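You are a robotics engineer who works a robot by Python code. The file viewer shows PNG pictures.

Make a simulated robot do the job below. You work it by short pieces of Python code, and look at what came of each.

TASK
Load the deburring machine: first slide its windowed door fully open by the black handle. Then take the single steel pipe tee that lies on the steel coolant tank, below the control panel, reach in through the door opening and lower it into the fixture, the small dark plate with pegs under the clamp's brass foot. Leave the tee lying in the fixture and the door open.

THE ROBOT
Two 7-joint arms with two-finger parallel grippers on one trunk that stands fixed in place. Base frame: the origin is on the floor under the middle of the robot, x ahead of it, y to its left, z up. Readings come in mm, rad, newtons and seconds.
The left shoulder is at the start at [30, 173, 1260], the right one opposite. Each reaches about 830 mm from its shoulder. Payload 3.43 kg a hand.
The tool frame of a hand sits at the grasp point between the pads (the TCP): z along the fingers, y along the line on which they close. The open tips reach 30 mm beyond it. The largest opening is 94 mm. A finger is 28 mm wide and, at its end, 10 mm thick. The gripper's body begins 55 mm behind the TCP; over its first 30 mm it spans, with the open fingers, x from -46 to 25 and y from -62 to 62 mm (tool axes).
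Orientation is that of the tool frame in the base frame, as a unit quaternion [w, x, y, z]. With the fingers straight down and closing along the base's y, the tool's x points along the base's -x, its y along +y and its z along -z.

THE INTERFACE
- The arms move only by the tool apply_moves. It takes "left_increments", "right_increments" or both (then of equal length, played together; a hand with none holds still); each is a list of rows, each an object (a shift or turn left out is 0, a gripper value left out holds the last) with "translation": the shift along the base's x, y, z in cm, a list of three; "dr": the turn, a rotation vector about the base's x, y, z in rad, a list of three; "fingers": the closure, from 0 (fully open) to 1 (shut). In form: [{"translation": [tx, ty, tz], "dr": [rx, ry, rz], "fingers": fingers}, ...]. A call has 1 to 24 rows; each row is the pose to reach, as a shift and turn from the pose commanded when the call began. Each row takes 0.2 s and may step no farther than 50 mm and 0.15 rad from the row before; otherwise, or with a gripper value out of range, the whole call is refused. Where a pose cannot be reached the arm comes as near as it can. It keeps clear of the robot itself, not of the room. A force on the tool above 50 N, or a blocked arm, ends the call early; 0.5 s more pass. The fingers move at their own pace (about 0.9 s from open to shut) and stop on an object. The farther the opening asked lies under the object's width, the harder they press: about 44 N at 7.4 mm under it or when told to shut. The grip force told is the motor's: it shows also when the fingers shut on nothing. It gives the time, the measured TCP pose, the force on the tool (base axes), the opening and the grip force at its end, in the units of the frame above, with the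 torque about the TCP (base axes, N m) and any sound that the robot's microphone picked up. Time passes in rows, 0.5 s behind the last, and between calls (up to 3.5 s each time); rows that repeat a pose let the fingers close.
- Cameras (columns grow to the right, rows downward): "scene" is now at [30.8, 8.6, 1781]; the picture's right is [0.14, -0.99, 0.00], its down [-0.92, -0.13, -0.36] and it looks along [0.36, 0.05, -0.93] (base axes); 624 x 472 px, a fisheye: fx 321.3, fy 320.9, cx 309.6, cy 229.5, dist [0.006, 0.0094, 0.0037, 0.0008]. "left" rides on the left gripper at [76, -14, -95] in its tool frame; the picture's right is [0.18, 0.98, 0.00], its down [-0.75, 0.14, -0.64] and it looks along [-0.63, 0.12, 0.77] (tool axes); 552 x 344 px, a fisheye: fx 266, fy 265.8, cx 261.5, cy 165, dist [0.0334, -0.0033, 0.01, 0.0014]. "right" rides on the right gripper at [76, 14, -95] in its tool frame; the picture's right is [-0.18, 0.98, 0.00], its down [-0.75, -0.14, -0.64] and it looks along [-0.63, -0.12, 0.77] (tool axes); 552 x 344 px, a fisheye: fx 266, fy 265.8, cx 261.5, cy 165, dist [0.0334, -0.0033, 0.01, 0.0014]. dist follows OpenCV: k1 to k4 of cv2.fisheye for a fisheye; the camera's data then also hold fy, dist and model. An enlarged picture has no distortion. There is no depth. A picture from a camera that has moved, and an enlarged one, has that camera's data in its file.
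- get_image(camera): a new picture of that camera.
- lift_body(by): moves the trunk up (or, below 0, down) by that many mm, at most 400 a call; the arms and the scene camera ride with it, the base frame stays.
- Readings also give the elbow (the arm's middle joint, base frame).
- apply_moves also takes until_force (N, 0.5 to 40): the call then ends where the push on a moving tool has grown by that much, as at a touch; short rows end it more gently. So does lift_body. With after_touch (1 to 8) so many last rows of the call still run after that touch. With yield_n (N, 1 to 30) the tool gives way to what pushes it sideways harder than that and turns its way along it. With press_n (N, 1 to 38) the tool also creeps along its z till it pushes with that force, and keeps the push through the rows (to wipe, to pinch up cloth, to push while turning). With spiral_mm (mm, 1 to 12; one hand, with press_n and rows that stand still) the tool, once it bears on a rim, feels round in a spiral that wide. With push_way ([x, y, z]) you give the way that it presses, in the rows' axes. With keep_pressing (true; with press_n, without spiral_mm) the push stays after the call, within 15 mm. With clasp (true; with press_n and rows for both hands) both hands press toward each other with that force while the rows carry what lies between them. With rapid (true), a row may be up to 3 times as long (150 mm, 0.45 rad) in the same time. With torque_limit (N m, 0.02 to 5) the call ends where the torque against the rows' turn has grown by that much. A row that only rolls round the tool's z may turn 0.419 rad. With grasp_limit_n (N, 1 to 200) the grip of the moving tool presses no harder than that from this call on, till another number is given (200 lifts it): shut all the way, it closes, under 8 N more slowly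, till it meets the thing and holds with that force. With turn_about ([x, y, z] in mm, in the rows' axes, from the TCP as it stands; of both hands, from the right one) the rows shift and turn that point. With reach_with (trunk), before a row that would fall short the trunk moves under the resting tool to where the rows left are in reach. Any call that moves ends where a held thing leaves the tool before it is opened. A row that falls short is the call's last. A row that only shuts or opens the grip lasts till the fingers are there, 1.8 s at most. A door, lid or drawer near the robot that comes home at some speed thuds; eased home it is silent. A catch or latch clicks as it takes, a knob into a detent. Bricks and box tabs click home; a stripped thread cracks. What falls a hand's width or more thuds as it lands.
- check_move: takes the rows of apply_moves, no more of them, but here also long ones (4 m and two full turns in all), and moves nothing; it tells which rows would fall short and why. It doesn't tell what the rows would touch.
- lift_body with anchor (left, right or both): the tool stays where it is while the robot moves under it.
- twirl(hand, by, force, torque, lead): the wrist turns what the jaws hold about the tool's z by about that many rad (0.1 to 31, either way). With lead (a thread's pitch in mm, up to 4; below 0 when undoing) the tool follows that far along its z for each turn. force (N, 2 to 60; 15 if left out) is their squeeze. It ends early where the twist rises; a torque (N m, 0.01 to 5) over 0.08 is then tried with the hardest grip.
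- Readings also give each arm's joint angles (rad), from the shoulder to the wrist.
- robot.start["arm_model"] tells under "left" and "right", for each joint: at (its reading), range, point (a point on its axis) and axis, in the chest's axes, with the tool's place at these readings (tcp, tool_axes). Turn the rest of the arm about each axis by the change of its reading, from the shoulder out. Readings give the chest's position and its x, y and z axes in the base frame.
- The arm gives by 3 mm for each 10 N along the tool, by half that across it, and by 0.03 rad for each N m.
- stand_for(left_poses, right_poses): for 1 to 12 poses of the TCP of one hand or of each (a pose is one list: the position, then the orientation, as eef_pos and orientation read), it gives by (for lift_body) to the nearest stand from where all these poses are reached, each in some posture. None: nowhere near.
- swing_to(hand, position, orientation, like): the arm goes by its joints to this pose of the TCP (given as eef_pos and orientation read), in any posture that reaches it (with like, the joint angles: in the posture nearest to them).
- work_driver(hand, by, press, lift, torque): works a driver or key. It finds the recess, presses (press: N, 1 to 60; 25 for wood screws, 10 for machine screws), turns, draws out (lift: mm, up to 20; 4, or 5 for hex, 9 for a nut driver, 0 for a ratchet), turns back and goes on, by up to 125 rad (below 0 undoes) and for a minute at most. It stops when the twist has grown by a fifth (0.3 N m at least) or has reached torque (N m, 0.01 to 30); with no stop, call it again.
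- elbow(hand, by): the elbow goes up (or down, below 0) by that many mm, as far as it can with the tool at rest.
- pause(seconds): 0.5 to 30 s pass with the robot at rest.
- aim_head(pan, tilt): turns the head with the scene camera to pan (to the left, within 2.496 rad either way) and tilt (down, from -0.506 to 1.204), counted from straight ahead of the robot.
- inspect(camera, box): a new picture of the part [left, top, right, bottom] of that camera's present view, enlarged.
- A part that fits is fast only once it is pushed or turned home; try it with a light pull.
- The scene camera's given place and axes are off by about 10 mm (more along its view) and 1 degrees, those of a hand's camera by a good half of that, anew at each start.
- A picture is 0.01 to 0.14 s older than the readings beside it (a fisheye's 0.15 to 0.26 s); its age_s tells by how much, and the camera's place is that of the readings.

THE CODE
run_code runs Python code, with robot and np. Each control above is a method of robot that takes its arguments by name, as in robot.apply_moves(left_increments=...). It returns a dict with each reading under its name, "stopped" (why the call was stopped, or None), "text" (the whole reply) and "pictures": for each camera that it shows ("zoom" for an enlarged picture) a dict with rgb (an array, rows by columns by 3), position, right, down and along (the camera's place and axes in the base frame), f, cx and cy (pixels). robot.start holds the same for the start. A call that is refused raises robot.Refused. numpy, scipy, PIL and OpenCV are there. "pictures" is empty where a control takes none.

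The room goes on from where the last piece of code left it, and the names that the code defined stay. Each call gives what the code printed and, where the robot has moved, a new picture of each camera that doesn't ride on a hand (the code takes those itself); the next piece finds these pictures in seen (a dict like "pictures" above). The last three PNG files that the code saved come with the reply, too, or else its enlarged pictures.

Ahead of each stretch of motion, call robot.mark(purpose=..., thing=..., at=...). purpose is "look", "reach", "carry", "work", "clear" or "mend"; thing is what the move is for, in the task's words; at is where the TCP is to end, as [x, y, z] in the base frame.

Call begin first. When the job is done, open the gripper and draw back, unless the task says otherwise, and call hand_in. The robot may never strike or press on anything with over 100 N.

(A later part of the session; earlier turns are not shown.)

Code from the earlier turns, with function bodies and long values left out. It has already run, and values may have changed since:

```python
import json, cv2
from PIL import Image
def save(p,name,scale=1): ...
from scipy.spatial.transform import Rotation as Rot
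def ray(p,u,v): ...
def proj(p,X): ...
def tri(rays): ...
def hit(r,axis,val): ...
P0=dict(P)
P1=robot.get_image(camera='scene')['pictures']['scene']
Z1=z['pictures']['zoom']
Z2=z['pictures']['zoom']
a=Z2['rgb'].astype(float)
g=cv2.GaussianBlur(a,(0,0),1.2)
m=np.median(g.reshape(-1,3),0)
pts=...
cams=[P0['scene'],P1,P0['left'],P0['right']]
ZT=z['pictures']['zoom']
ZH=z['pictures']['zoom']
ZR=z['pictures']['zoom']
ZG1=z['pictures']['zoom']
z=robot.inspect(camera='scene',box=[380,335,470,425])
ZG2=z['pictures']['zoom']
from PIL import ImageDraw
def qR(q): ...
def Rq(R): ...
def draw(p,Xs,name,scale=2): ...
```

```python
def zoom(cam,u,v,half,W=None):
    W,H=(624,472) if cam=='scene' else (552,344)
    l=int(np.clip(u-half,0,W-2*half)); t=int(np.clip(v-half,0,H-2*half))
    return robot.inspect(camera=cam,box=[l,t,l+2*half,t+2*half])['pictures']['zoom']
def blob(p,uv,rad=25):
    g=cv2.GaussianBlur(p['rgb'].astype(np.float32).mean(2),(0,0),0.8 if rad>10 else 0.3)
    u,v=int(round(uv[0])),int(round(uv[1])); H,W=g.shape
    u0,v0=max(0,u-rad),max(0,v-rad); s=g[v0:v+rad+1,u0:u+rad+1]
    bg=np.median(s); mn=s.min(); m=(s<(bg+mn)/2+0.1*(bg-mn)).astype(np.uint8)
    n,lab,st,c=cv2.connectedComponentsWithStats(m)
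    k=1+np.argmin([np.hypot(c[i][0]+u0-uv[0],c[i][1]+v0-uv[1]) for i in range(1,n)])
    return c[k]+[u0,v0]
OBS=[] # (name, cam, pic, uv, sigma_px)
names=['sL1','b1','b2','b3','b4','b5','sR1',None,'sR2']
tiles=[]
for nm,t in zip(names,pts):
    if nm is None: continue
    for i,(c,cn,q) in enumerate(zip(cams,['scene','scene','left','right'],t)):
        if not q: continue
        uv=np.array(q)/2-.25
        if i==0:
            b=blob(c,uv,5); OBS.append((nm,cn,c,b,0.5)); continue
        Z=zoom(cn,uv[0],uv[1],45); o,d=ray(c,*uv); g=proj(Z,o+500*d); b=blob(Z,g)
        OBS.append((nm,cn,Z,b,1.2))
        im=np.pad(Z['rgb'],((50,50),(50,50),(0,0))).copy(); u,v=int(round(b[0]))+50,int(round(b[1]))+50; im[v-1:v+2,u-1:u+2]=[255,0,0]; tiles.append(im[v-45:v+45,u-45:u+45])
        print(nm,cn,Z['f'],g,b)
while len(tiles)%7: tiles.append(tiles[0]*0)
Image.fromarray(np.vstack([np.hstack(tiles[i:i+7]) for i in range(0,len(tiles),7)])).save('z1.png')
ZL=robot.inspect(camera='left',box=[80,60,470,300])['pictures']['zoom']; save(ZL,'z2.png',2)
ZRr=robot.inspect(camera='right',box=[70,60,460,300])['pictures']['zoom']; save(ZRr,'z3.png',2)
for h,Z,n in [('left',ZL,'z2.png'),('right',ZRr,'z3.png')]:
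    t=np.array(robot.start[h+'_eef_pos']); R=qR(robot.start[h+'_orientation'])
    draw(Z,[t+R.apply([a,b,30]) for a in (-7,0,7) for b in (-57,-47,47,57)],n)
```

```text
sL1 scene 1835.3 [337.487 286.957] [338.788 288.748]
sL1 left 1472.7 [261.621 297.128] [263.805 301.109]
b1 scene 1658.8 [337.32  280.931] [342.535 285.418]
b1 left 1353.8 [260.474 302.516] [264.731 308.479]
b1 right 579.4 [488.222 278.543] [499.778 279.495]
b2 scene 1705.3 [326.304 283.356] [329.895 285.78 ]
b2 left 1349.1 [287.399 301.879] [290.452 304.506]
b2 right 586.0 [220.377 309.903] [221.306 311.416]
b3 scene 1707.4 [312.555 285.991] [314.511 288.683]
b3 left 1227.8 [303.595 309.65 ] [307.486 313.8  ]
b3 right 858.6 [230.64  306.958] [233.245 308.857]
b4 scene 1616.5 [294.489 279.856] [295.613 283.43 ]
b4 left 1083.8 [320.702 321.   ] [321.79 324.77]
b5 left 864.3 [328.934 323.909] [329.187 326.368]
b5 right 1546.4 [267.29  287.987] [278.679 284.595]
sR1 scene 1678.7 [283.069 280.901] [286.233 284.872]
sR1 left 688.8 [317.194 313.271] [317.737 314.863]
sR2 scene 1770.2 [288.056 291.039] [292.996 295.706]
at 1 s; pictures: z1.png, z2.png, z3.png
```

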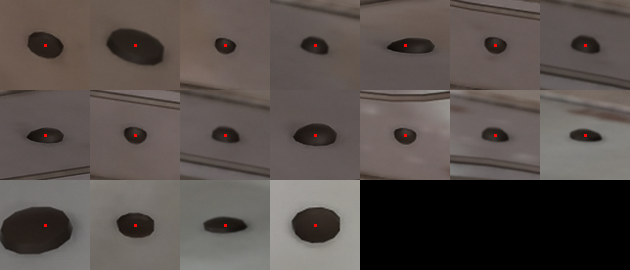

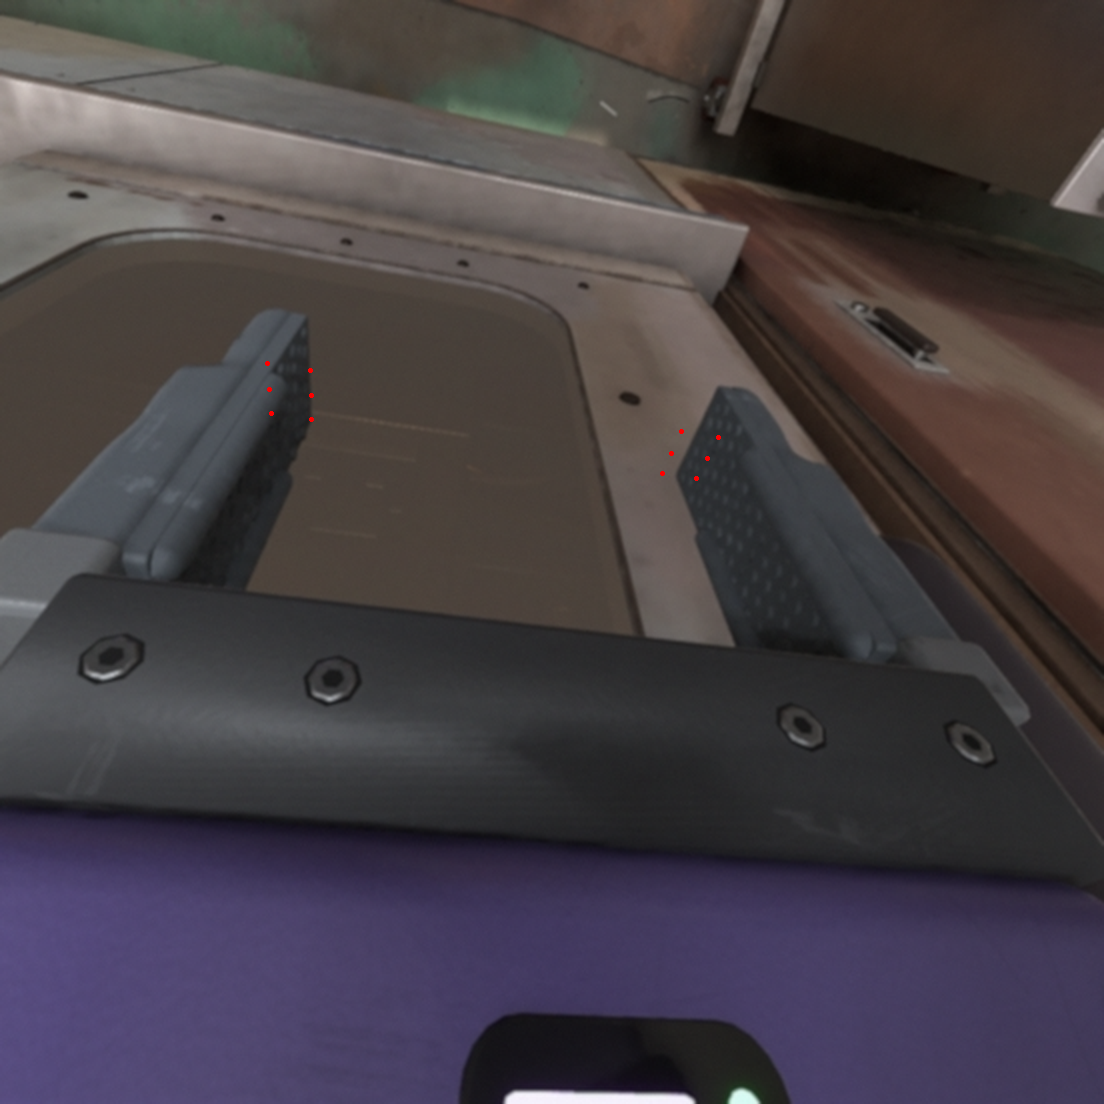

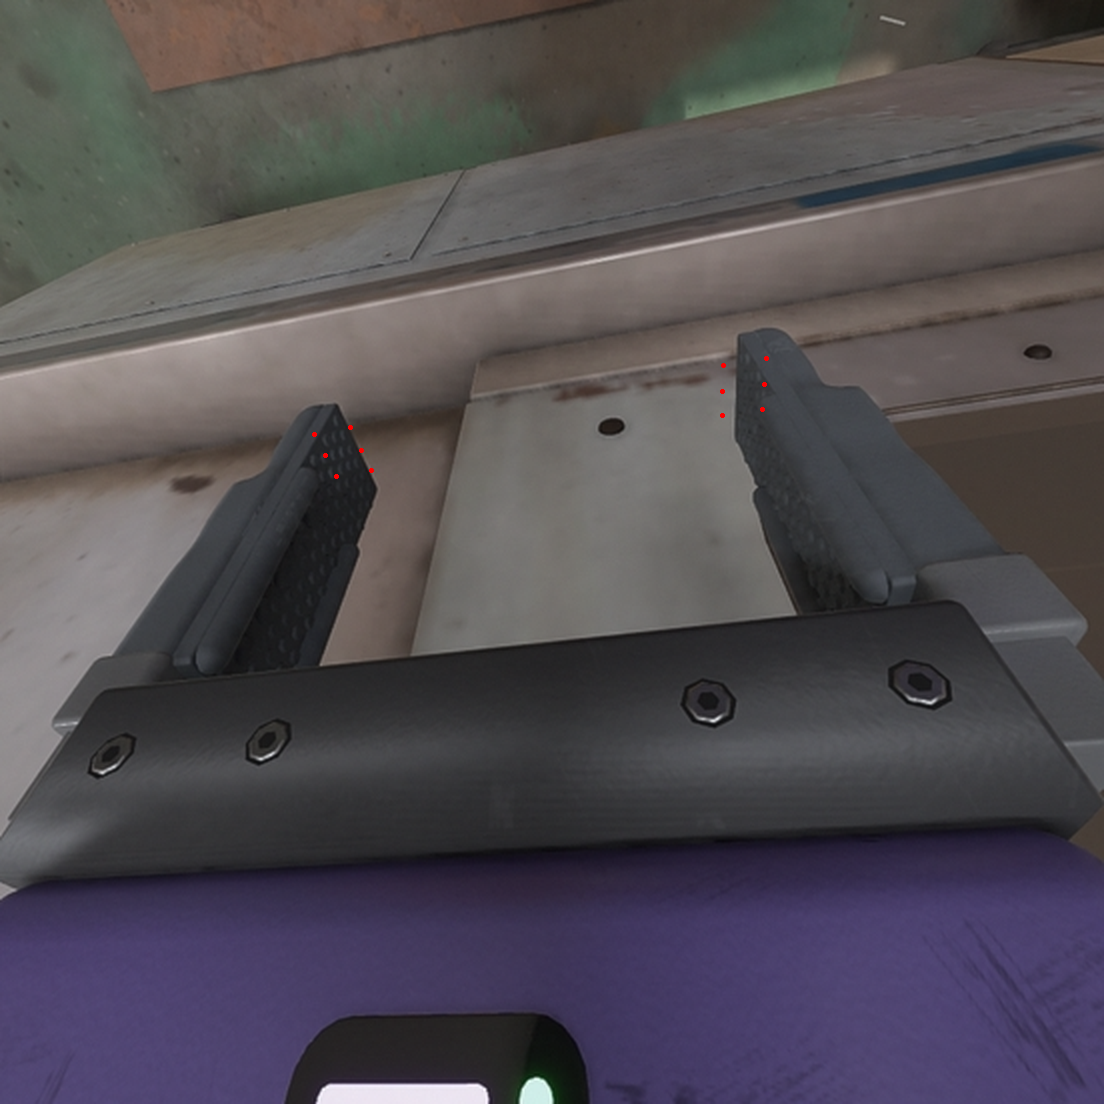

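```python
from scipy.optimize import least_squares
def h2(u,v): return np.array([u,v])/2-.25
OBS=[o for o in OBS if not (o[0]=='b5' and o[1]=='right') and not (o[0]=='b1' and o[1]=='right')]
OBS.append(('b5','right',ZRr,h2(611,426),0.7))
for c,p,uv in [('left',ZL,(608,108)),('right',ZRr,(892,20)),('scene',P0['scene'],(498,534)),('scene',P1,(488,930))]: OBS.append(('chip',c,p,h2(*uv),0.7))
for c,p,uv in [('left',ZL,(748,228)),('scene',P0['scene'],(391,385)),('scene',P1,(388,785))]: OBS.append(('ledge',c,p,h2(*uv),1.0))
TL=(np.array(robot.start['left_eef_pos']),qR(robot.start['left_orientation'])); TR=(np.array(robot.start['right_eef_pos']),qR(robot.start['right_orientation']))
TOBS=[]
def addT(cam,p,T,d):
    for k,uv in d.items(): TOBS.append((k,cam,p,T,h2(*uv)))
addT('left',ZL,TL,{'t+-':(306,317),'t--':(312,420),'t++':(722,388),'t-+':(677,477),'s2-':(111,657),'s1-':(332,679),'s1+':(801,725),'s2+':(971,743)})
addT('right',ZRr,TR,{'t+-':(336,405),'t--':(378,488),'t++':(739,336),'t-+':(736,440),'s2-':(112,754),'s1-':(268,741),'s1+':(708,702),'s2+':(920,684)})
addT('scene',ZG1,TL,{'t++':(384,895),'t+-':(981,974),'s2+':(285,519),'s1-':(716,568),'s2-':(845,582)})
addT('scene',ZG2,TR,{'t++':(259,815),'s2+':(399,652),'s1+':(499,667),'s1-':(748,705),'s2-':(851,720)})
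CAL={c:np.zeros(6) for c in ['scene','left','right']}
def cor(p,cam,cal=None):
    e=(cal or CAL)[cam]
    M=np.array([p['right'],p['down'],p['along']]).T
    M2=M@Rot.from_rotvec(e[3:]).as_matrix()
    q=dict(p); q['position']=np.array(p['position'])+M@e[:3]; q['right'],q['down'],q['along']=M2.T
    return q
def BA(extra=None,verbose=True):
    global CAL,PT
    nm=sorted({o[0] for o in OBS})
    X0=[tri([ray(cor(o[2],o[1]),*o[3]) for o in OBS if o[0]==n])[0] for n in nm]
    def unpack(x):
        cal={c:x[6*i:6*i+6] for i,c in enumerate(['scene','left','right'])}
        return cal,x[18:25],{n:x[25+3*i:28+3*i] for i,n in enumerate(nm)}
    def res(x):
        cal,g,pt=unpack(x); r=[]
        for n,c,p,uv,s in OBS: r+=list((proj(cor(p,c,cal),pt[n])-uv)/np.hypot(s,p['f']*0.0012))
        for k,c,p,T,uv in TOBS:
            sg=1 if k[2]=='+' else -1
            L=[g[0]*(1 if k[1]=='+' else -1),sg*g[5],g[6]] if k[0]=='t' else [g[1],sg*(g[2] if k[1]=='1' else g[3]),g[4]]
            r+=list((proj(cor(p,c,cal),T[0]+T[1].apply(L))-uv)/(2.5 if c=='scene' else 1.2))
        for c in cal:
            k=1 if c=='scene' else .55
            r+=list(cal[c][:3]/(np.array([7,7,12])*k))+list(cal[c][3:]/(0.012*k))
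        r+=[(g[0]-14)/1,(g[1]-25)/2,(g[5]-47)/.4,(g[6]-30)/.7,(pt['chip'][2]-2)/4]
        if extra: r+=extra(pt)
        return np.array(r)
    x0=np.concatenate([CAL['scene'],CAL['left'],CAL['right'],[14,25,25,42,-65,47,30]]+X0)
    s=least_squares(res,x0,x_scale='jac',loss='soft_l1')
    CAL,g,PT=unpack(s.x)
    if verbose:
        cov=np.linalg.inv(s.jac.T@s.jac); sd=np.sqrt(np.diag(cov))
        print('cost',s.cost,'max',np.abs(s.fun).max()); print(CAL,g); print(sd[:18])
        for i,n in enumerate(nm): print(n,PT[n],sd[25+3*i:28+3*i])
    return s
s=BA()
print(s.fun)
```

```text
cost 11.258942816850686 max 1.9715892856221195
{'scene': array([-0.002,  2.426, -9.327, -0.015, -0.003,  0.003]), 'left': array([-2.417,  3.79 ,  7.984, -0.001, -0.005,  0.006]), 'right': array([ 0.922, -0.465,  4.447,  0.001, -0.012, -0.006])} [ 13.647  24.461  21.589  39.394 -63.299  47.789  29.981]
[1.475 1.562 1.068 0.003 0.003 0.001 0.305 0.614 1.061 0.002 0.003 0.002 0.32  0.646 1.067 0.004 0.003 0.002]
b1 [ 469.578  264.113 1030.545] [3.017 1.922 6.754]
b2 [ 469.839  156.156 1029.075] [1.442 1.015 1.943]
b3 [ 469.888   55.952 1029.029] [1.325 0.898 1.888]
b4 [ 470.045  -49.603 1027.879] [1.986 1.232 3.829]
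b5 [ 469.966 -154.726 1035.556] [1.697 1.021 2.78 ]
chip [405.58  425.337   1.594] [4.308 3.258 3.967]
ledge [418.357 434.59  921.597] [ 4.467  6.79  14.206]
sL1 [ 468.739  270.131 1228.838] [4.037 2.625 6.968]
sR1 [ 470.136 -153.354 1225.307] [1.649 1.207 2.282]
sR2 [ 460.367 -149.478 1427.321] [11.088  4.232 10.792]
[ 0.127 -0.331 -0.049  0.32   0.022  0.064  0.334 -0.094 -0.306  0.063 -0.059  0.021  0.28   0.293 -0.306  0.091  0.041 -0.166  0.002  0.334  0.239  0.385
  0.012 -0.024  0.069  0.048  0.036  0.053  0.258  0.009 -0.051 -0.141  0.078 -0.106  0.023 -0.037  0.122 -0.088  0.055 -0.331  0.097 -0.286  0.163  0.012
 -0.101  0.003 -0.011  0.042 -0.085  0.596  0.305 -0.26  -0.224 -0.193  1.204  0.649 -0.223 -0.058 -0.602 -0.045  0.135  0.009  0.488 -0.097 -0.247  0.915
 -0.863 -0.853 -0.148 -0.348 -0.019  0.063  0.088  0.062  0.056  0.321 -0.009 -0.143 -0.162 -0.098 -0.578  1.201 -0.356  0.006 -0.508 -0.895 -0.073  0.466
  0.336  0.04   0.343 -0.087 -0.048 -0.442 -0.321 -0.075 -0.235 -0.95   0.09   0.377  0.118  0.121  0.048  0.168 -0.02  -0.322  0.094  0.178  0.198  0.17
 -0.157 -0.072 -0.079  0.006 -0.     0.347 -0.777 -1.292 -0.292  0.243 -0.628  0.984  1.21  -0.2   -0.785  0.835  0.239 -0.121  0.674  0.115 -1.816 -0.902
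 -0.353 -0.27   1.972 -0.027 -0.102]
at 1 s; pictures: none, as the robot has not moved
```

```python
def R_(p,cam,u,v): return ray(cor(p,cam),u,v)
X=472
print('top base',hit(R_(Z1,'scene',238,145),0,X),'bot',hit(R_(Z1,'scene',328,456),0,X))
print('door right edge',hit(R_(ZRr,'right',*h2(467,405)),0,X),hit(R_(P1,'scene',*h2(1030,400)),0,X),'left',hit(R_(P1,'scene',*h2(268,380)),0,X),hit(R_(ZL,'left',*h2(700,293)),0,X))
# handle bar: tangent planes
def az(r): return np.arctan2(r[1][1],r[1][0])
for p,c,uv in [(Z1,'scene',(171,230)),(Z1,'scene',(180,260)),(Z1,'scene',(228,222)),(Z1,'scene',(267,487)),(Z1,'scene',(305,452)),(ZH,'left',(420,312)),(ZH,'left',(552,468)),(ZH,'left',(490,552)),(ZH,'left',(458,505))]:
    r=R_(p,c,*uv); print(c,r[0],az(r),hit(r,0,415))
print('tank corner',tri([R_(P1,'scene',*h2(30,673)),R_(ZT,'left',475,535)]))
print('tank inner corner',tri([R_(P1,'scene',*h2(12,697)),R_(ZT,'left',524,501)]))
print('stop',hit(R_(ZR,'right',122,308),0,500))
Zk=zoom('scene',30,360,45); save(Zk,'z1.png')
Zt=robot.inspect(camera='left',box=[470,35,515,80])['pictures']['zoom']; save(Zt,'z2.png',2); print(Zt['f'])
save(ZH,'z3.png',2)
```

```text
top base [ 472.     314.238 1622.595] bot [ 472.     317.887 1394.523]
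door right edge [ 472.    -240.344  983.188] [ 472.    -237.888 1626.97 ] left [ 472.     396.936 1594.751] [472.    389.636 979.654]
scene [  60.735   13.555 1834.372] 0.7179979755880085 [ 415.     323.016 1602.883]
scene [  60.735   13.555 1834.372] 0.7199573989218123 [ 415.     324.242 1585.268]
scene [  60.735   13.555 1834.372] 0.6633782540827858 [ 415.     290.424 1610.089]
scene [  60.735   13.555 1834.372] 0.7176288105858333 [ 415.     322.786 1422.875]
scene [  60.735   13.555 1834.372] 0.661946744488872 [ 415.     289.608 1456.72 ]
left [ 308.54   157.897 1540.816] 0.9844454417897391 [ 415.     318.159 1539.814]
left [ 308.54   157.897 1540.816] 0.9913805637412154 [ 415.     320.596 1566.776]
left [ 308.54   157.897 1540.816] 0.8693850493989761 [ 415.     283.928 1574.869]
left [ 308.54   157.897 1540.816] 0.8669206179399693 [ 415.     283.3   1569.907]
tank corner (array([ 341.43 , 1228.843,  998.509]), [1.4778137727983163, 1.4778137727979435])
tank inner corner (array([ 278.445, 1228.393,  998.516]), [0.7587846606357637, 0.758784660635654])
stop [ 500.    -826.541  920.988]
1197.7
at 1 s; pictures: z1.png, z2.png, z3.png
```

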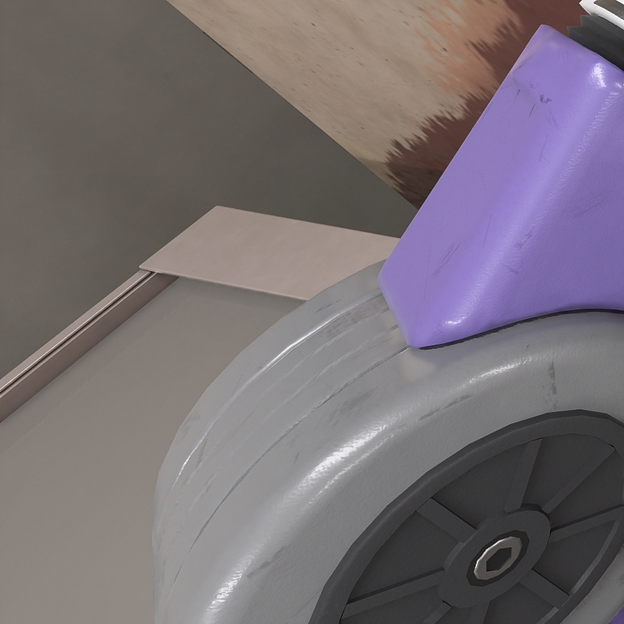

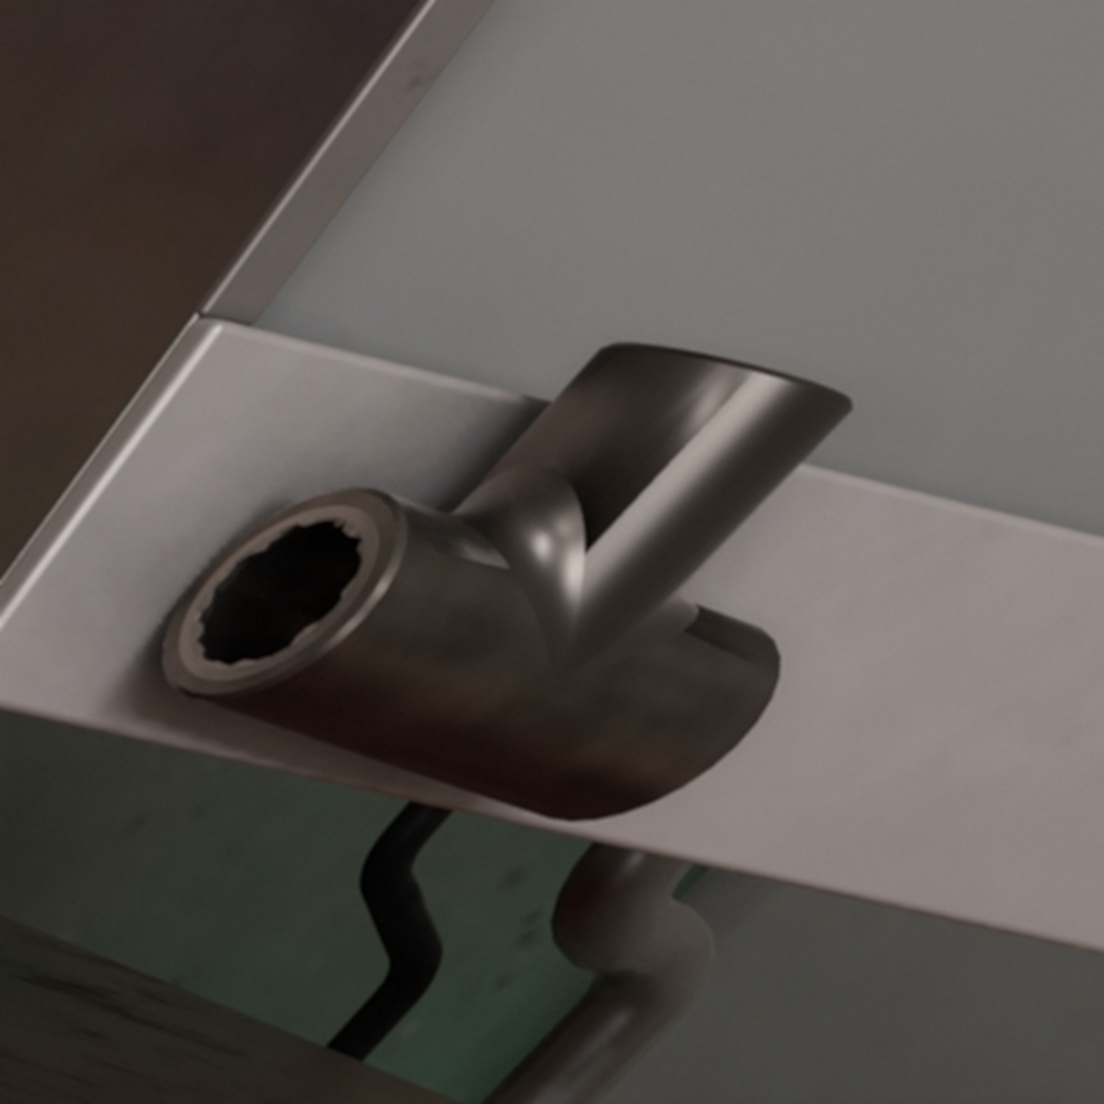

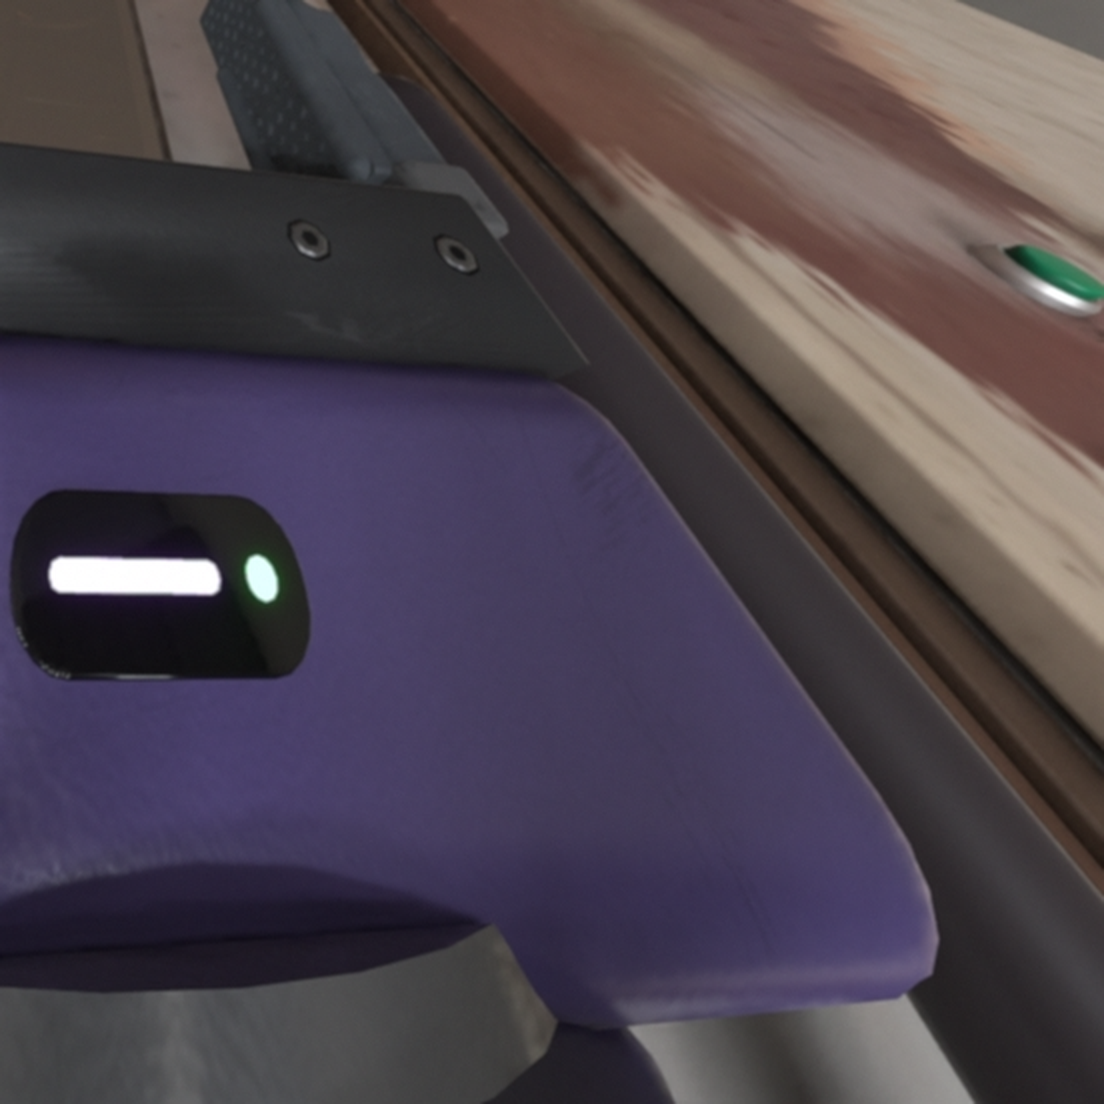

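```python
print('tank corner',tri([R_(Zk,'scene',217,206),R_(ZT,'left',475,535)]),tri([R_(Zk,'scene',138,267),R_(ZT,'left',524,501)]))
for uv,z in [((283,590),1017),((735,375),1017),((570,660),1035),((200,316),998),((0,708),998)]:
    print(uv,hit(R_(Zt,'left',*h2(*uv)),2,z))
print('green',tri([R_(P1,'scene',*h2(147,502)),R_(ZH,'left',*h2(1055,270)),R_(P0['scene'],'scene',*h2(113,143))]))
print('brass',tri([R_(P1,'scene',*h2(665,509)),R_(P0['scene'],'scene',*h2(661,83))]))
AM=robot.start['arm_model']
def fk(h,q,chest=(0,0,1260)):
    m=AM[h]; R=np.eye(3); t=np.zeros(3); P=[];A=[]
    for i in range(7):
        p=np.array(m['point'][i]); a=np.array(m['axis'][i]); a=a/np.linalg.norm(a)
        P.append(R@p+t+chest);A.append(R@a)
        Ri=Rot.from_rotvec(a*(q[i]-m['at'][i])).as_matrix()
        t=t+R@(p-Ri@p); R=R@Ri
    return R@np.array(m['tcp'])+t+chest, R@np.array(m['tool_axes']).T, np.array(P),np.array(A)
def ik(h,q,pos,R,chest=(0,0,1260),n=30):
    q=np.array(q,float); rg=np.array(AM[h]['range'])
    for _ in range(n):
        p,Rm,P,A=fk(h,q,chest)
        e=np.r_[(pos-p)/300,Rot.from_matrix(R.as_matrix()@Rm.T).as_rotvec()]
        if np.linalg.norm(e)<1e-4: break
        J=np.vstack([np.cross(A,p-P).T/300,A.T])
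        dq=J.T@np.linalg.solve(J@J.T+1e-3*np.eye(6),e)
        q=np.clip(q+dq*min(1,0.3/np.abs(dq).max()),rg[:,0]+.03,rg[:,1]-.03)
    return q,np.linalg.norm(e)
CMD={h:[np.array(robot.start[h+'_eef_pos'],float),qR(robot.start[h+'_orientation'])] for h in ('left','right')}
DOWN=qR([0,0,1,0])
def ori(pitch,yaw=0,roll=0):
    # pitch: degrees raised from straight down toward +x; yaw about base z; roll about tool z
    return Rot.from_euler('z',yaw,degrees=True)*Rot.from_euler('y',-pitch,degrees=True)*DOWN*Rot.from_euler('z',roll,degrees=True)
from scipy.interpolate import PchipInterpolator
from scipy.spatial.transform import Slerp
def path(h,wps,n=None,vmax=42,wmax=0.125,ease=True,start=None):
    s0=start or CMD[h]
    Ps=np.array([s0[0]]+[w[0] for w in wps],float); Rs=[s0[1]]
    for w in wps: Rs.append(w[1] if w[1] is not None else Rs[-1])
    d=[max(np.linalg.norm(Ps[i+1]-Ps[i])/vmax,(Rs[i+1]*Rs[i].inv()).magnitude()/wmax,1e-3) for i in range(len(wps))]
    T=np.r_[0,np.cumsum(d)]; f=PchipInterpolator(T,Ps); g=Slerp(T,Rot.concatenate(Rs))
    tt=np.linspace(0,T[-1],400); pp=f(tt); rr=g(tt)
    c=np.r_[0,np.cumsum(np.maximum(np.linalg.norm(np.diff(pp,axis=0),axis=1)/vmax,(rr[1:]*rr[:-1].inv()).magnitude()/wmax)+1e-9)]
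    if n is None: n=max(1,int(np.ceil(c[-1]+(1.6 if ease else 0))))
    w=np.ones(n)
    if ease and n>=3:
        w[0]=w[-1]=.4
        if n>=5: w[1]=w[-2]=.8
    u=np.cumsum(w)/w.sum()*c[-1]; t=np.clip(np.interp(u,c,tt),0,T[-1])
    return [(f(x),g(x)) for x in t]
def rows(h,poses,fingers=None):
    out=[]
    for i,(p,R) in enumerate(poses):
        r={'translation':[float(x) for x in (p-CMD[h][0])/10],'dr':[float(x) for x in (R*CMD[h][1].inv()).as_rotvec()]}
        if fingers is not None:
            fv=fingers[i] if isinstance(fingers,(list,np.ndarray)) else fingers
            if fv is not None: r['fingers']=float(fv)
        out.append(r)
    return out
LAST=r if isinstance(r,dict) else robot.start
def sim(h,poses,q=None,chest=None,every=2):
    q=LAST[h+'_joint angles'] if q is None else q
    chest=LAST['chest position'] if chest is None else chest
    for i,(p,R) in enumerate(poses):
        q,e=ik(h,q,p,R,chest); P=fk(h,q,chest)[2]
        if i%every==0 or i==len(poses)-1: print(i,np.round(p),np.round(q,2),round(e,3),'elb',np.round(P[3]),'wr',np.round(P[5]))
    return q
HO=ori(75,0)
pr=path('right',[([362,60,1390],ori(45)),([350,315,1490],HO)],n=20)
pl=path('left',[([315,240,1435],DOWN),([280,450,1340],DOWN),([270,600,1220],DOWN)],n=20)
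q=sim('right',pr); 
q=sim('right',path('right',[([424,315,1490],HO)],start=pr[-1]),q)
q=sim('right',path('right',[([424,-260,1490],HO)],start=(np.array([424,315,1490]),HO)),q)
sim('left',pl)
print(robot.check_move(left_increments=rows('left',pl),right_increments=rows('right',pr))['text'])
print(robot.check_move(left_increments=rows('left',pl+[pl[-1]]*4),right_increments=rows('right',pr+[(np.array(p),HO) for p in ([424,315,1490],[424,0,1490],[424,-260,1490],[350,-260,1490])]))['text'])
```

```text
tank corner (array([ 341.648, 1240.337,  992.492]), [1.270990013858534, 1.2709900138583319]) (array([ 277.845, 1247.638,  988.682]), [0.6778944251783043, 0.6778944251780377])
(283, 590) [ 313.045  686.779 1017.   ]
(735, 375) [ 268.339  737.528 1017.   ]
(570, 660) [ 313.373  732.668 1035.   ]
(200, 316) [276.806 650.099 998.   ]
(0, 708) [341.981 667.655 998.   ]
green (array([ 443.868,  631.048, 1440.018]), [1.6704513741799292, 2.440879940271233, 0.9180984542623982])
brass (array([ 768.037,   57.976, 1247.1  ]), [0.1292061093483179, 0.12920610934832308])
0 [ 377. -166. 1212.] [-0.17  0.19  0.01  2.08 -0.44  0.95  0.44] 0.0 elb [ 123. -264. 1557.] wr [ 370. -166. 1417.]
2 [ 374. -126. 1252.] [-0.28  0.1   0.07  2.11 -0.5   0.93  0.62] 0.0 elb [  95. -262. 1565.] wr [ 338. -126. 1454.]
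4 [ 370.  -80. 1294.] [-0.4   0.06  0.15  2.11 -0.6   0.94  0.84] 0.0 elb [  77. -259. 1569.] wr [ 303.  -80. 1487.]
6 [ 367.  -30. 1333.] [-0.51  0.07  0.24  2.08 -0.74  0.97  1.09] 0.0 elb [  74. -250. 1572.] wr [ 269.  -30. 1512.]
8 [ 364.   21. 1368.] [-0.63  0.13  0.32  2.01 -0.92  1.04  1.32] 0.0 elb [  83. -231. 1574.] wr [ 238.   21. 1529.]
10 [ 361.   76. 1398.] [-0.75  0.24  0.36  1.92 -1.09  1.15  1.51] 0.0 elb [ 100. -200. 1575.] wr [ 211.   76. 1538.]
12 [ 358.  132. 1426.] [-0.87  0.38  0.38  1.76 -1.22  1.27  1.6 ] 0.0 elb [ 116. -157. 1572.] wr [ 192.  132. 1546.]
14 [ 355.  190. 1450.] [-0.98  0.53  0.37  1.58 -1.35  1.37  1.64] 0.0 elb [ 125. -105. 1562.] wr [ 176.  190. 1550.]
16 [ 353.  249. 1471.] [-1.1   0.71  0.34  1.35 -1.47  1.45  1.62] 0.0 elb [ 126.  -49. 1543.] wr [ 163.  249. 1549.]
18 [ 350.  303. 1487.] [-1.19  0.89  0.3   1.08 -1.57  1.49  1.56] 0.0 elb [ 119.    7. 1515.] wr [ 154.  303. 1545.]
19 [ 350.  315. 1490.] [-1.22  0.93  0.29  1.01 -1.59  1.49  1.54] 0.0 elb [ 117.   20. 1506.] wr [ 152.  315. 1543.]
0 [ 361.  315. 1490.] [-1.2   0.94  0.29  0.99 -1.59  1.47  1.52] 0.0 elb [ 121.   21. 1503.] wr [ 163.  315. 1543.]
2 [ 413.  315. 1490.] [-1.14  1.01  0.28  0.85 -1.61  1.39  1.44] 0.0 elb [ 143.   30. 1486.] wr [ 215.  315. 1543.]
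3 [ 424.  315. 1490.] [-1.12  1.03  0.28  0.81 -1.61  1.37  1.42] 0.0 elb [ 147.   32. 1481.] wr [ 226.  315. 1543.]
0 [ 424.  299. 1490.] [-1.1   0.95  0.28  0.94 -1.61  1.36  1.47] 0.0 elb [ 149.   13. 1497.] wr [ 226.  299. 1543.]
2 [ 424.  227. 1490.] [-1.01  0.69  0.28  1.35 -1.61  1.31  1.62] 0.0 elb [ 146.  -62. 1541.] wr [ 226.  227. 1543.]
4 [ 424.  147. 1490.] [-0.91  0.45  0.28  1.66 -1.62  1.23  1.69] 0.0 elb [ 128. -135. 1567.] wr [ 226.  147. 1543.]
6 [ 424.   67. 1490.] [-0.8   0.23  0.25  1.89 -1.62  1.11  1.7 ] 0.0 elb [  96. -201. 1576.] wr [ 226.   67. 1543.]
8 [ 424.  -12. 1490.] [-0.7   0.01  0.2   2.06 -1.62  0.95  1.65] 0.0 elb [  53. -256. 1573.] wr [ 226.  -12. 1543.]
10 [ 424.  -92. 1490.] [-0.61 -0.19  0.09  2.17 -1.62  0.76  1.54] 0.0 elb [   6. -295. 1559.] wr [ 226.  -92. 1543.]
12 [ 424. -172. 1490.] [-0.54 -0.35 -0.06  2.2  -1.58  0.56  1.36] 0.0 elb [ -35. -320. 1542.] wr [ 226. -172. 1543.]
14 [ 424. -244. 1490.] [-0.51 -0.44 -0.23  2.17 -1.45  0.41  1.07] 0.0 elb [ -60. -334. 1527.] wr [ 226. -244. 1543.]
15 [ 424. -260. 1490.] [-0.52 -0.46 -0.28  2.16 -1.4   0.38  0.99] 0.0 elb [ -63. -338. 1524.] wr [ 226. -260. 1543.]
0 [ 369.  180. 1449.] [-0.49  0.11 -0.14  1.4  -0.32  1.76  0.31] 0.0 elb [  93.  256. 1567.] wr [ 369.  180. 1654.]
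2 [ 331.  214. 1442.] [-0.47 -0.04 -0.16  1.55 -0.34  1.74  0.27] 0.0 elb [  51.  280. 1565.] wr [ 331.  214. 1647.]
4 [ 308.  263. 1428.] [-0.42 -0.15 -0.22  1.65 -0.38  1.71  0.16] 0.0 elb [  19.  297. 1560.] wr [ 308.  263. 1633.]
6 [ 297.  315. 1408.] [-0.36 -0.21 -0.32  1.69 -0.42  1.66  0.02] 0.0 elb [   3.  305. 1555.] wr [ 297.  315. 1613.]
8 [ 289.  366. 1385.] [-0.31 -0.22 -0.44  1.71 -0.44  1.59 -0.14] 0.0 elb [  -3.  309. 1553.] wr [ 289.  366. 1590.]
10 [ 283.  416. 1359.] [-0.26 -0.19 -0.58  1.69 -0.44  1.5  -0.31] 0.0 elb [   3.  310. 1553.] wr [ 283.  416. 1564.]
12 [ 279.  465. 1331.] [-0.2  -0.11 -0.74  1.65 -0.38  1.4  -0.5 ] 0.0 elb [  23.  309. 1555.] wr [ 279.  465. 1536.]
14 [ 275.  511. 1299.] [-0.12  0.02 -0.9   1.6  -0.24  1.29 -0.73] 0.0 elb [  61.  307. 1554.] wr [ 275.  511. 1504.]
16 [ 272.  555. 1263.] [ 0.05  0.2  -0.97  1.53 -0.03  1.2  -0.98] 0.0 elb [ 111.  312. 1541.] wr [ 272.  555. 1468.]
18 [ 270.  592. 1228.] [ 0.25  0.35 -0.95  1.44  0.14  1.17 -1.15] 0.0 elb [ 149.  331. 1517.] wr [ 270.  592. 1433.]
19 [ 270.  600. 1220.] [ 0.29  0.38 -0.94  1.42  0.17  1.16 -1.18] 0.0 elb [ 155.  337. 1510.] wr [ 270.  600. 1425.]
every row is in reach
every row is in reach
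at 1 s; pictures: scene
```

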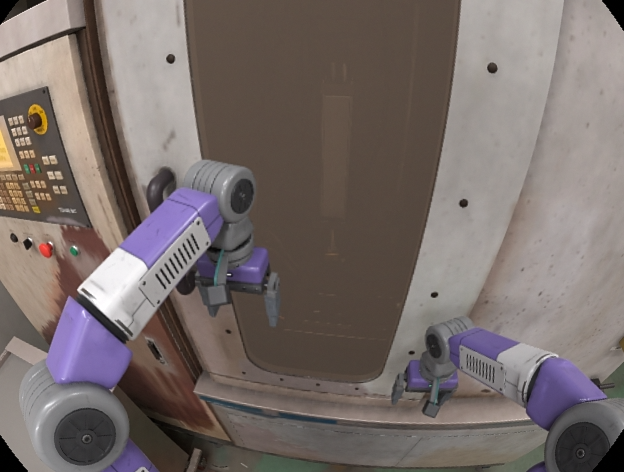

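```python
def avgzoom(cam,box,n=8):
    Zs=[robot.inspect(camera=cam,box=box)['pictures']['zoom'] for _ in range(n)]
    a=np.mean([z['rgb'].astype(float) for z in Zs],0); return Zs[0],a
def enh(a,name,k=10,sc=2):
    g=cv2.GaussianBlur(a,(0,0),1.0); m=np.median(g.reshape(-1,3),0)
    im=Image.fromarray(np.clip((g-m)*k+90,0,255).astype(np.uint8)); im.resize((im.width*sc,im.height*sc),Image.LANCZOS).save(name)
ZF,a=avgzoom('scene',[285,245,375,335]); enh(a,'z1.png')
ZF2,a=avgzoom('left',[170,110,260,200]); enh(a,'z2.png')
```

```text
at 1 s; pictures: z1.png, z2.png
```

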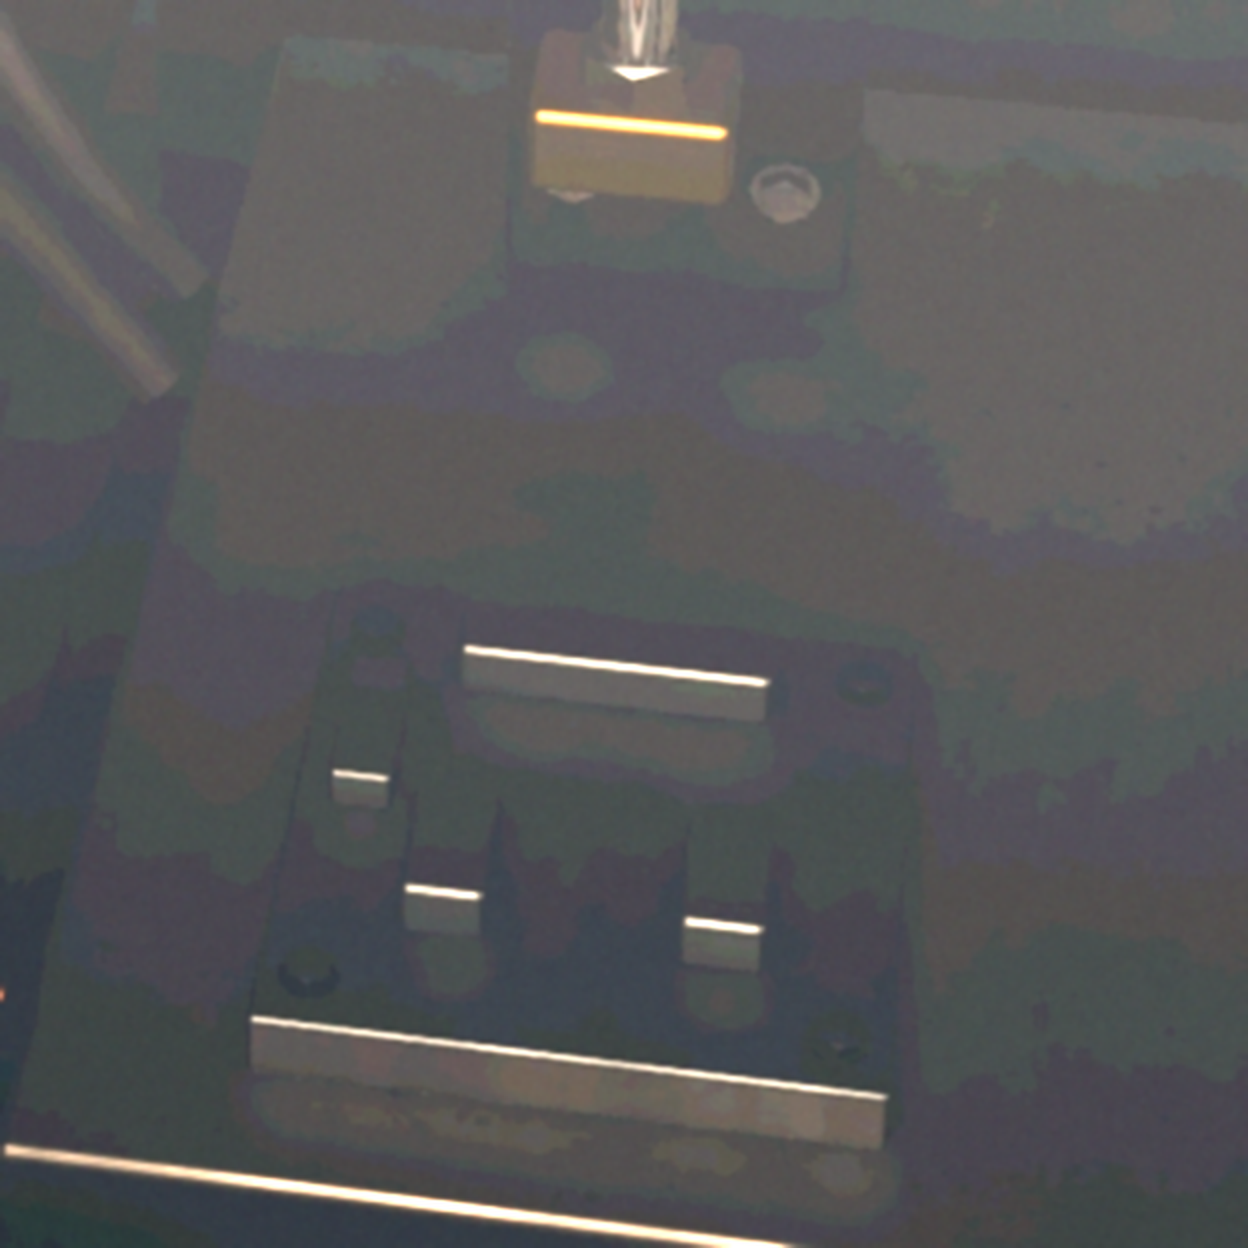

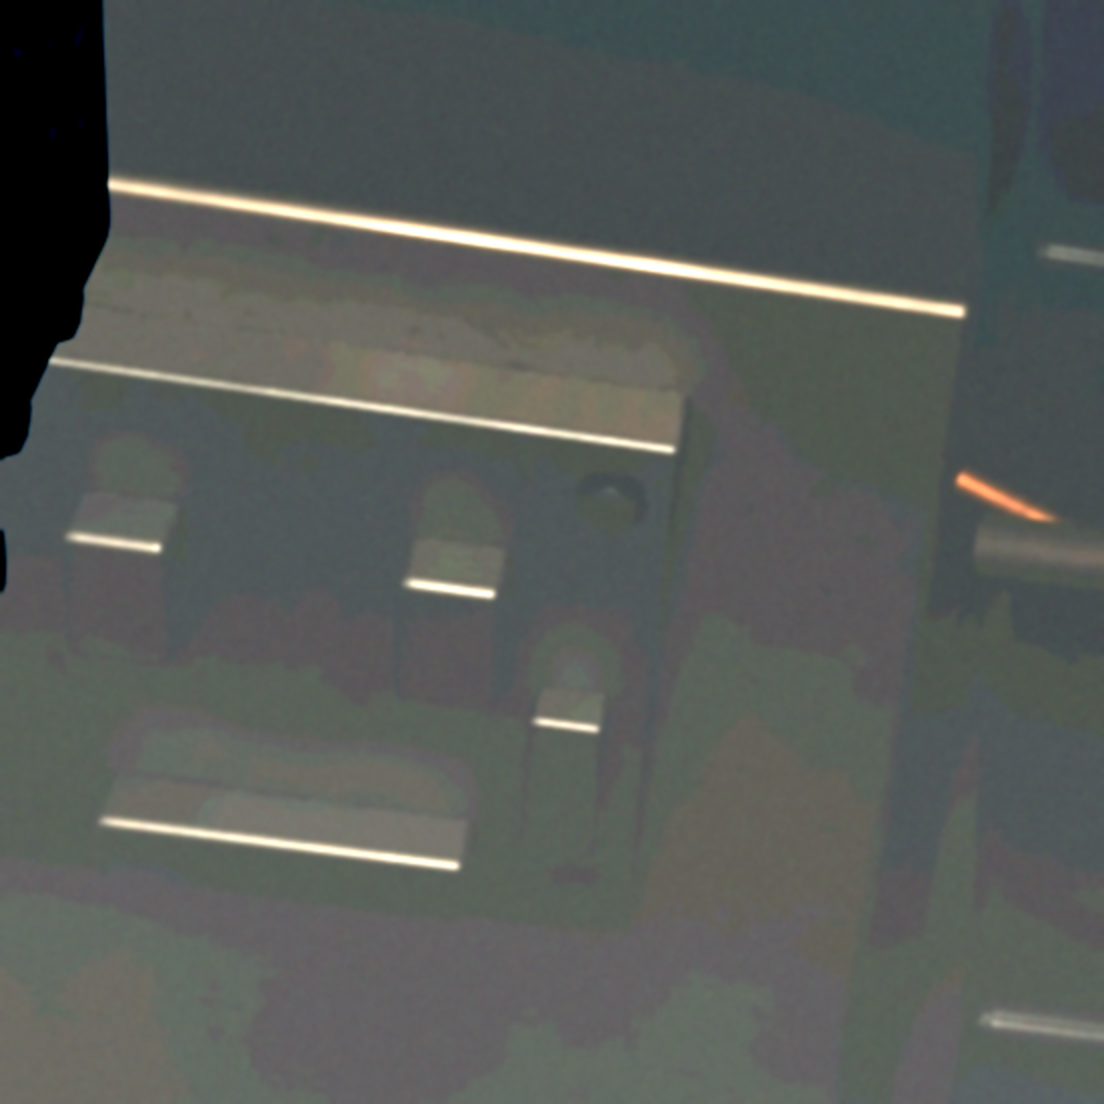

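```python
for n,a,b in [('plate FL',(252,1018),(675,450)),('table FL',(5,1150),(965,312)),('pegL l',(405,887),(495,594)),('pegL r',(481,896),(406,583)),('pegR l',(684,921),(161,548)),('pegR r',(762,930),(67,536)),('stop l',(333,772),(599,729)),('stop r',(389,778),(534,720)),('back l',(464,649),(460,866)),('back r',(769,683),(100,820))]:
    print(n,tri([R_(ZF,'scene',*h2(*a)),R_(ZF2,'left',*h2(*b))]))
for h in ['left']:
    P=np.array(AM[h]['point']); print(np.linalg.norm(P[3]-P[1]),np.linalg.norm(P[5]-P[3]))
    for e in [0.035,0.2,0.4,2.56]:
        q=list(AM[h]['at']); q[3]=e; P=fk(h,q)[2]; print(e,np.linalg.norm(P[5]-P[1]))
```

```text
plate FL (array([ 686.604,  133.393, 1032.503]), [0.23816615591805934, 0.23816615591798623])
table FL (array([ 657.544,  187.36 , 1011.167]), [0.2768945412730558, 0.27689454127285856])
pegL l (array([ 716.516,  101.373, 1049.177]), [0.15997530971596674, 0.15997530971583426])
pegL r (array([ 717.733,   83.351, 1047.883]), [0.022241368090600584, 0.022241368090610655])
pegR l (array([ 715.792,   35.144, 1049.775]), [0.0035163825047970446, 0.00351638250506244])
pegR r (array([ 715.677,   16.858, 1050.072]), [0.0851917781505057, 0.0851917781505907])
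stop l (array([ 753.523,  124.316, 1044.228]), [0.10421382000741193, 0.10421382000740802])
stop r (array([ 754.135,  110.526, 1043.545]), [0.17672931120247515, 0.17672931120234953])
back l (array([ 795.582,   97.32 , 1047.582]), [0.07334228038618497, 0.07334228038594297])
back r (array([ 794.227,   20.483, 1048.86 ]), [0.12382764674506722, 0.12382764674518283])
324.34847001334845 299.69285944112846
0.035 621.1249238300614
0.2 623.9776844991858
0.4 621.7542670686299
2.56 246.97661755045087
at 1 s; pictures: none, as the robot has not moved
```

```python
GO=ori(50,0)
pl=path('left',[([320,250,1425],ori(4)),([270,520,1290],ori(27)),([235,733,1115],GO)],n=21); pl=pl+[pl[-1]]*3
pr=path('right',[([362,60,1390],ori(45)),([355,315,1490],HO)],n=24)
ql=sim('left',pl); qr=sim('right',pr)
def steps(h,ps):
    ps=[CMD[h]]+list(ps)
    return max(np.linalg.norm(b[0]-a[0]) for a,b in zip(ps,ps[1:])),max((b[1]*a[1].inv()).magnitude() for a,b in zip(ps,ps[1:]))
print(steps('left',pl),steps('right',pr))
c=robot.check_move(left_increments=rows('left',pl),right_increments=rows('right',pr)); print(c)
print(robot.stand_for(left_poses=[[268,733,1040]+Rq(GO),[728,59,1078]+Rq(GO)])['text'])
```

```text
0 [ 368.  183. 1447.] [-0.49  0.09 -0.14  1.42 -0.32  1.74  0.31] 0.0 elb [  89.  259. 1567.] wr [ 366.  183. 1652.]
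2 [ 329.  231. 1432.] [-0.45 -0.1  -0.17  1.62 -0.37  1.66  0.24] 0.0 elb [  34.  290. 1563.] wr [ 318.  231. 1637.]
4 [ 307.  294. 1408.] [-0.39 -0.26 -0.27  1.77 -0.43  1.53  0.11] 0.0 elb [ -14.  310. 1551.] wr [ 279.  294. 1611.]
6 [ 294.  357. 1379.] [-0.34 -0.37 -0.41  1.86 -0.48  1.37 -0.07] 0.0 elb [ -47.  321. 1538.] wr [ 247.  357. 1579.]
8 [ 285.  419. 1348.] [-0.33 -0.43 -0.61  1.89 -0.5   1.21 -0.26] 0.0 elb [ -65.  329. 1528.] wr [ 220.  419. 1543.]
10 [ 276.  481. 1314.] [-0.38 -0.45 -0.87  1.88 -0.47  1.05 -0.47] 0.0 elb [ -71.  342. 1518.] wr [ 194.  481. 1502.]
12 [ 267.  540. 1277.] [-0.54 -0.49 -1.18  1.82 -0.43  0.92 -0.68] 0.0 elb [ -74.  367. 1498.] wr [ 167.  540. 1456.]
14 [ 257.  597. 1236.] [-0.73 -0.63 -1.44  1.71 -0.45  0.85 -0.83] 0.0 elb [ -85.  405. 1456.] wr [ 140.  597. 1404.]
16 [ 248.  651. 1192.] [-0.88 -0.82 -1.58  1.55 -0.5   0.85 -0.97] 0.0 elb [ -94.  441. 1397.] wr [ 114.  651. 1347.]
18 [ 240.  703. 1145.] [-1.   -1.02 -1.65  1.32 -0.53  0.9  -1.13] 0.0 elb [ -89.  467. 1330.] wr [  91.  703. 1286.]
20 [ 235.  733. 1115.] [-1.09 -1.14 -1.65  1.13 -0.53  0.96 -1.25] 0.0 elb [ -76.  479. 1289.] wr [  78.  733. 1247.]
22 [ 235.  733. 1115.] [-1.09 -1.14 -1.65  1.13 -0.53  0.96 -1.25] 0.0 elb [ -76.  479. 1289.] wr [  78.  733. 1247.]
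23 [ 235.  733. 1115.] [-1.09 -1.14 -1.65  1.13 -0.53  0.96 -1.25] 0.0 elb [ -76.  479. 1289.] wr [  78.  733. 1247.]
0 [ 377. -167. 1210.] [-0.16  0.19  0.01  2.08 -0.44  0.95  0.44] 0.0 elb [ 125. -264. 1556.] wr [ 371. -167. 1415.]
2 [ 374. -135. 1243.] [-0.25  0.12  0.06  2.11 -0.48  0.93  0.58] 0.0 elb [ 100. -262. 1564.] wr [ 344. -135. 1446.]
4 [ 371.  -97. 1278.] [-0.35  0.07  0.12  2.12 -0.56  0.93  0.76] 0.0 elb [  81. -260. 1568.] wr [ 315.  -97. 1476.]
6 [ 368.  -58. 1311.] [-0.45  0.05  0.19  2.1  -0.66  0.95  0.95] 0.0 elb [  73. -256. 1570.] wr [ 287.  -58. 1500.]
8 [ 366.  -17. 1342.] [-0.54  0.08  0.26  2.07 -0.79  0.99  1.15] 0.0 elb [  75. -246. 1573.] wr [ 260.  -17. 1518.]
10 [ 363.   26. 1370.] [-0.64  0.14  0.32  2.01 -0.94  1.05  1.34] 0.0 elb [  84. -229. 1575.] wr [ 235.   26. 1530.]
12 [ 362.   71. 1396.] [-0.74  0.23  0.36  1.93 -1.08  1.14  1.5 ] 0.0 elb [  98. -203. 1575.] wr [ 213.   71. 1537.]
14 [ 360.  117. 1419.] [-0.83  0.34  0.38  1.81 -1.19  1.24  1.58] 0.0 elb [ 112. -169. 1573.] wr [ 198.  117. 1545.]
16 [ 358.  164. 1440.] [-0.93  0.46  0.38  1.66 -1.29  1.33  1.63] 0.0 elb [ 123. -129. 1567.] wr [ 185.  164. 1549.]
18 [ 357.  212. 1459.] [-1.02  0.6   0.36  1.5  -1.39  1.4   1.64] 0.0 elb [ 127.  -84. 1556.] wr [ 174.  212. 1550.]
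20 [ 356.  260. 1475.] [-1.11  0.74  0.33  1.29 -1.49  1.45  1.61] 0.0 elb [ 126.  -37. 1538.] wr [ 165.  260. 1549.]
22 [ 355.  305. 1488.] [-1.19  0.9   0.3   1.06 -1.57  1.48  1.55] 0.0 elb [ 120.    9. 1512.] wr [ 158.  305. 1544.]
23 [ 355.  315. 1490.] [-1.21  0.94  0.29  1.   -1.59  1.48  1.53] 0.0 elb [ 118.   20. 1505.] wr [ 157.  315. 1543.]
(np.float64(35.311812171697724), 0.051613214935155555) (np.float64(25.732228089779063), 0.06893972461591462)
{'stopped': None, 'text': 'every row is in reach', 'every row is in reach': '', 'pictures': {}}
by: 0.0
at 1 s; pictures: scene
```

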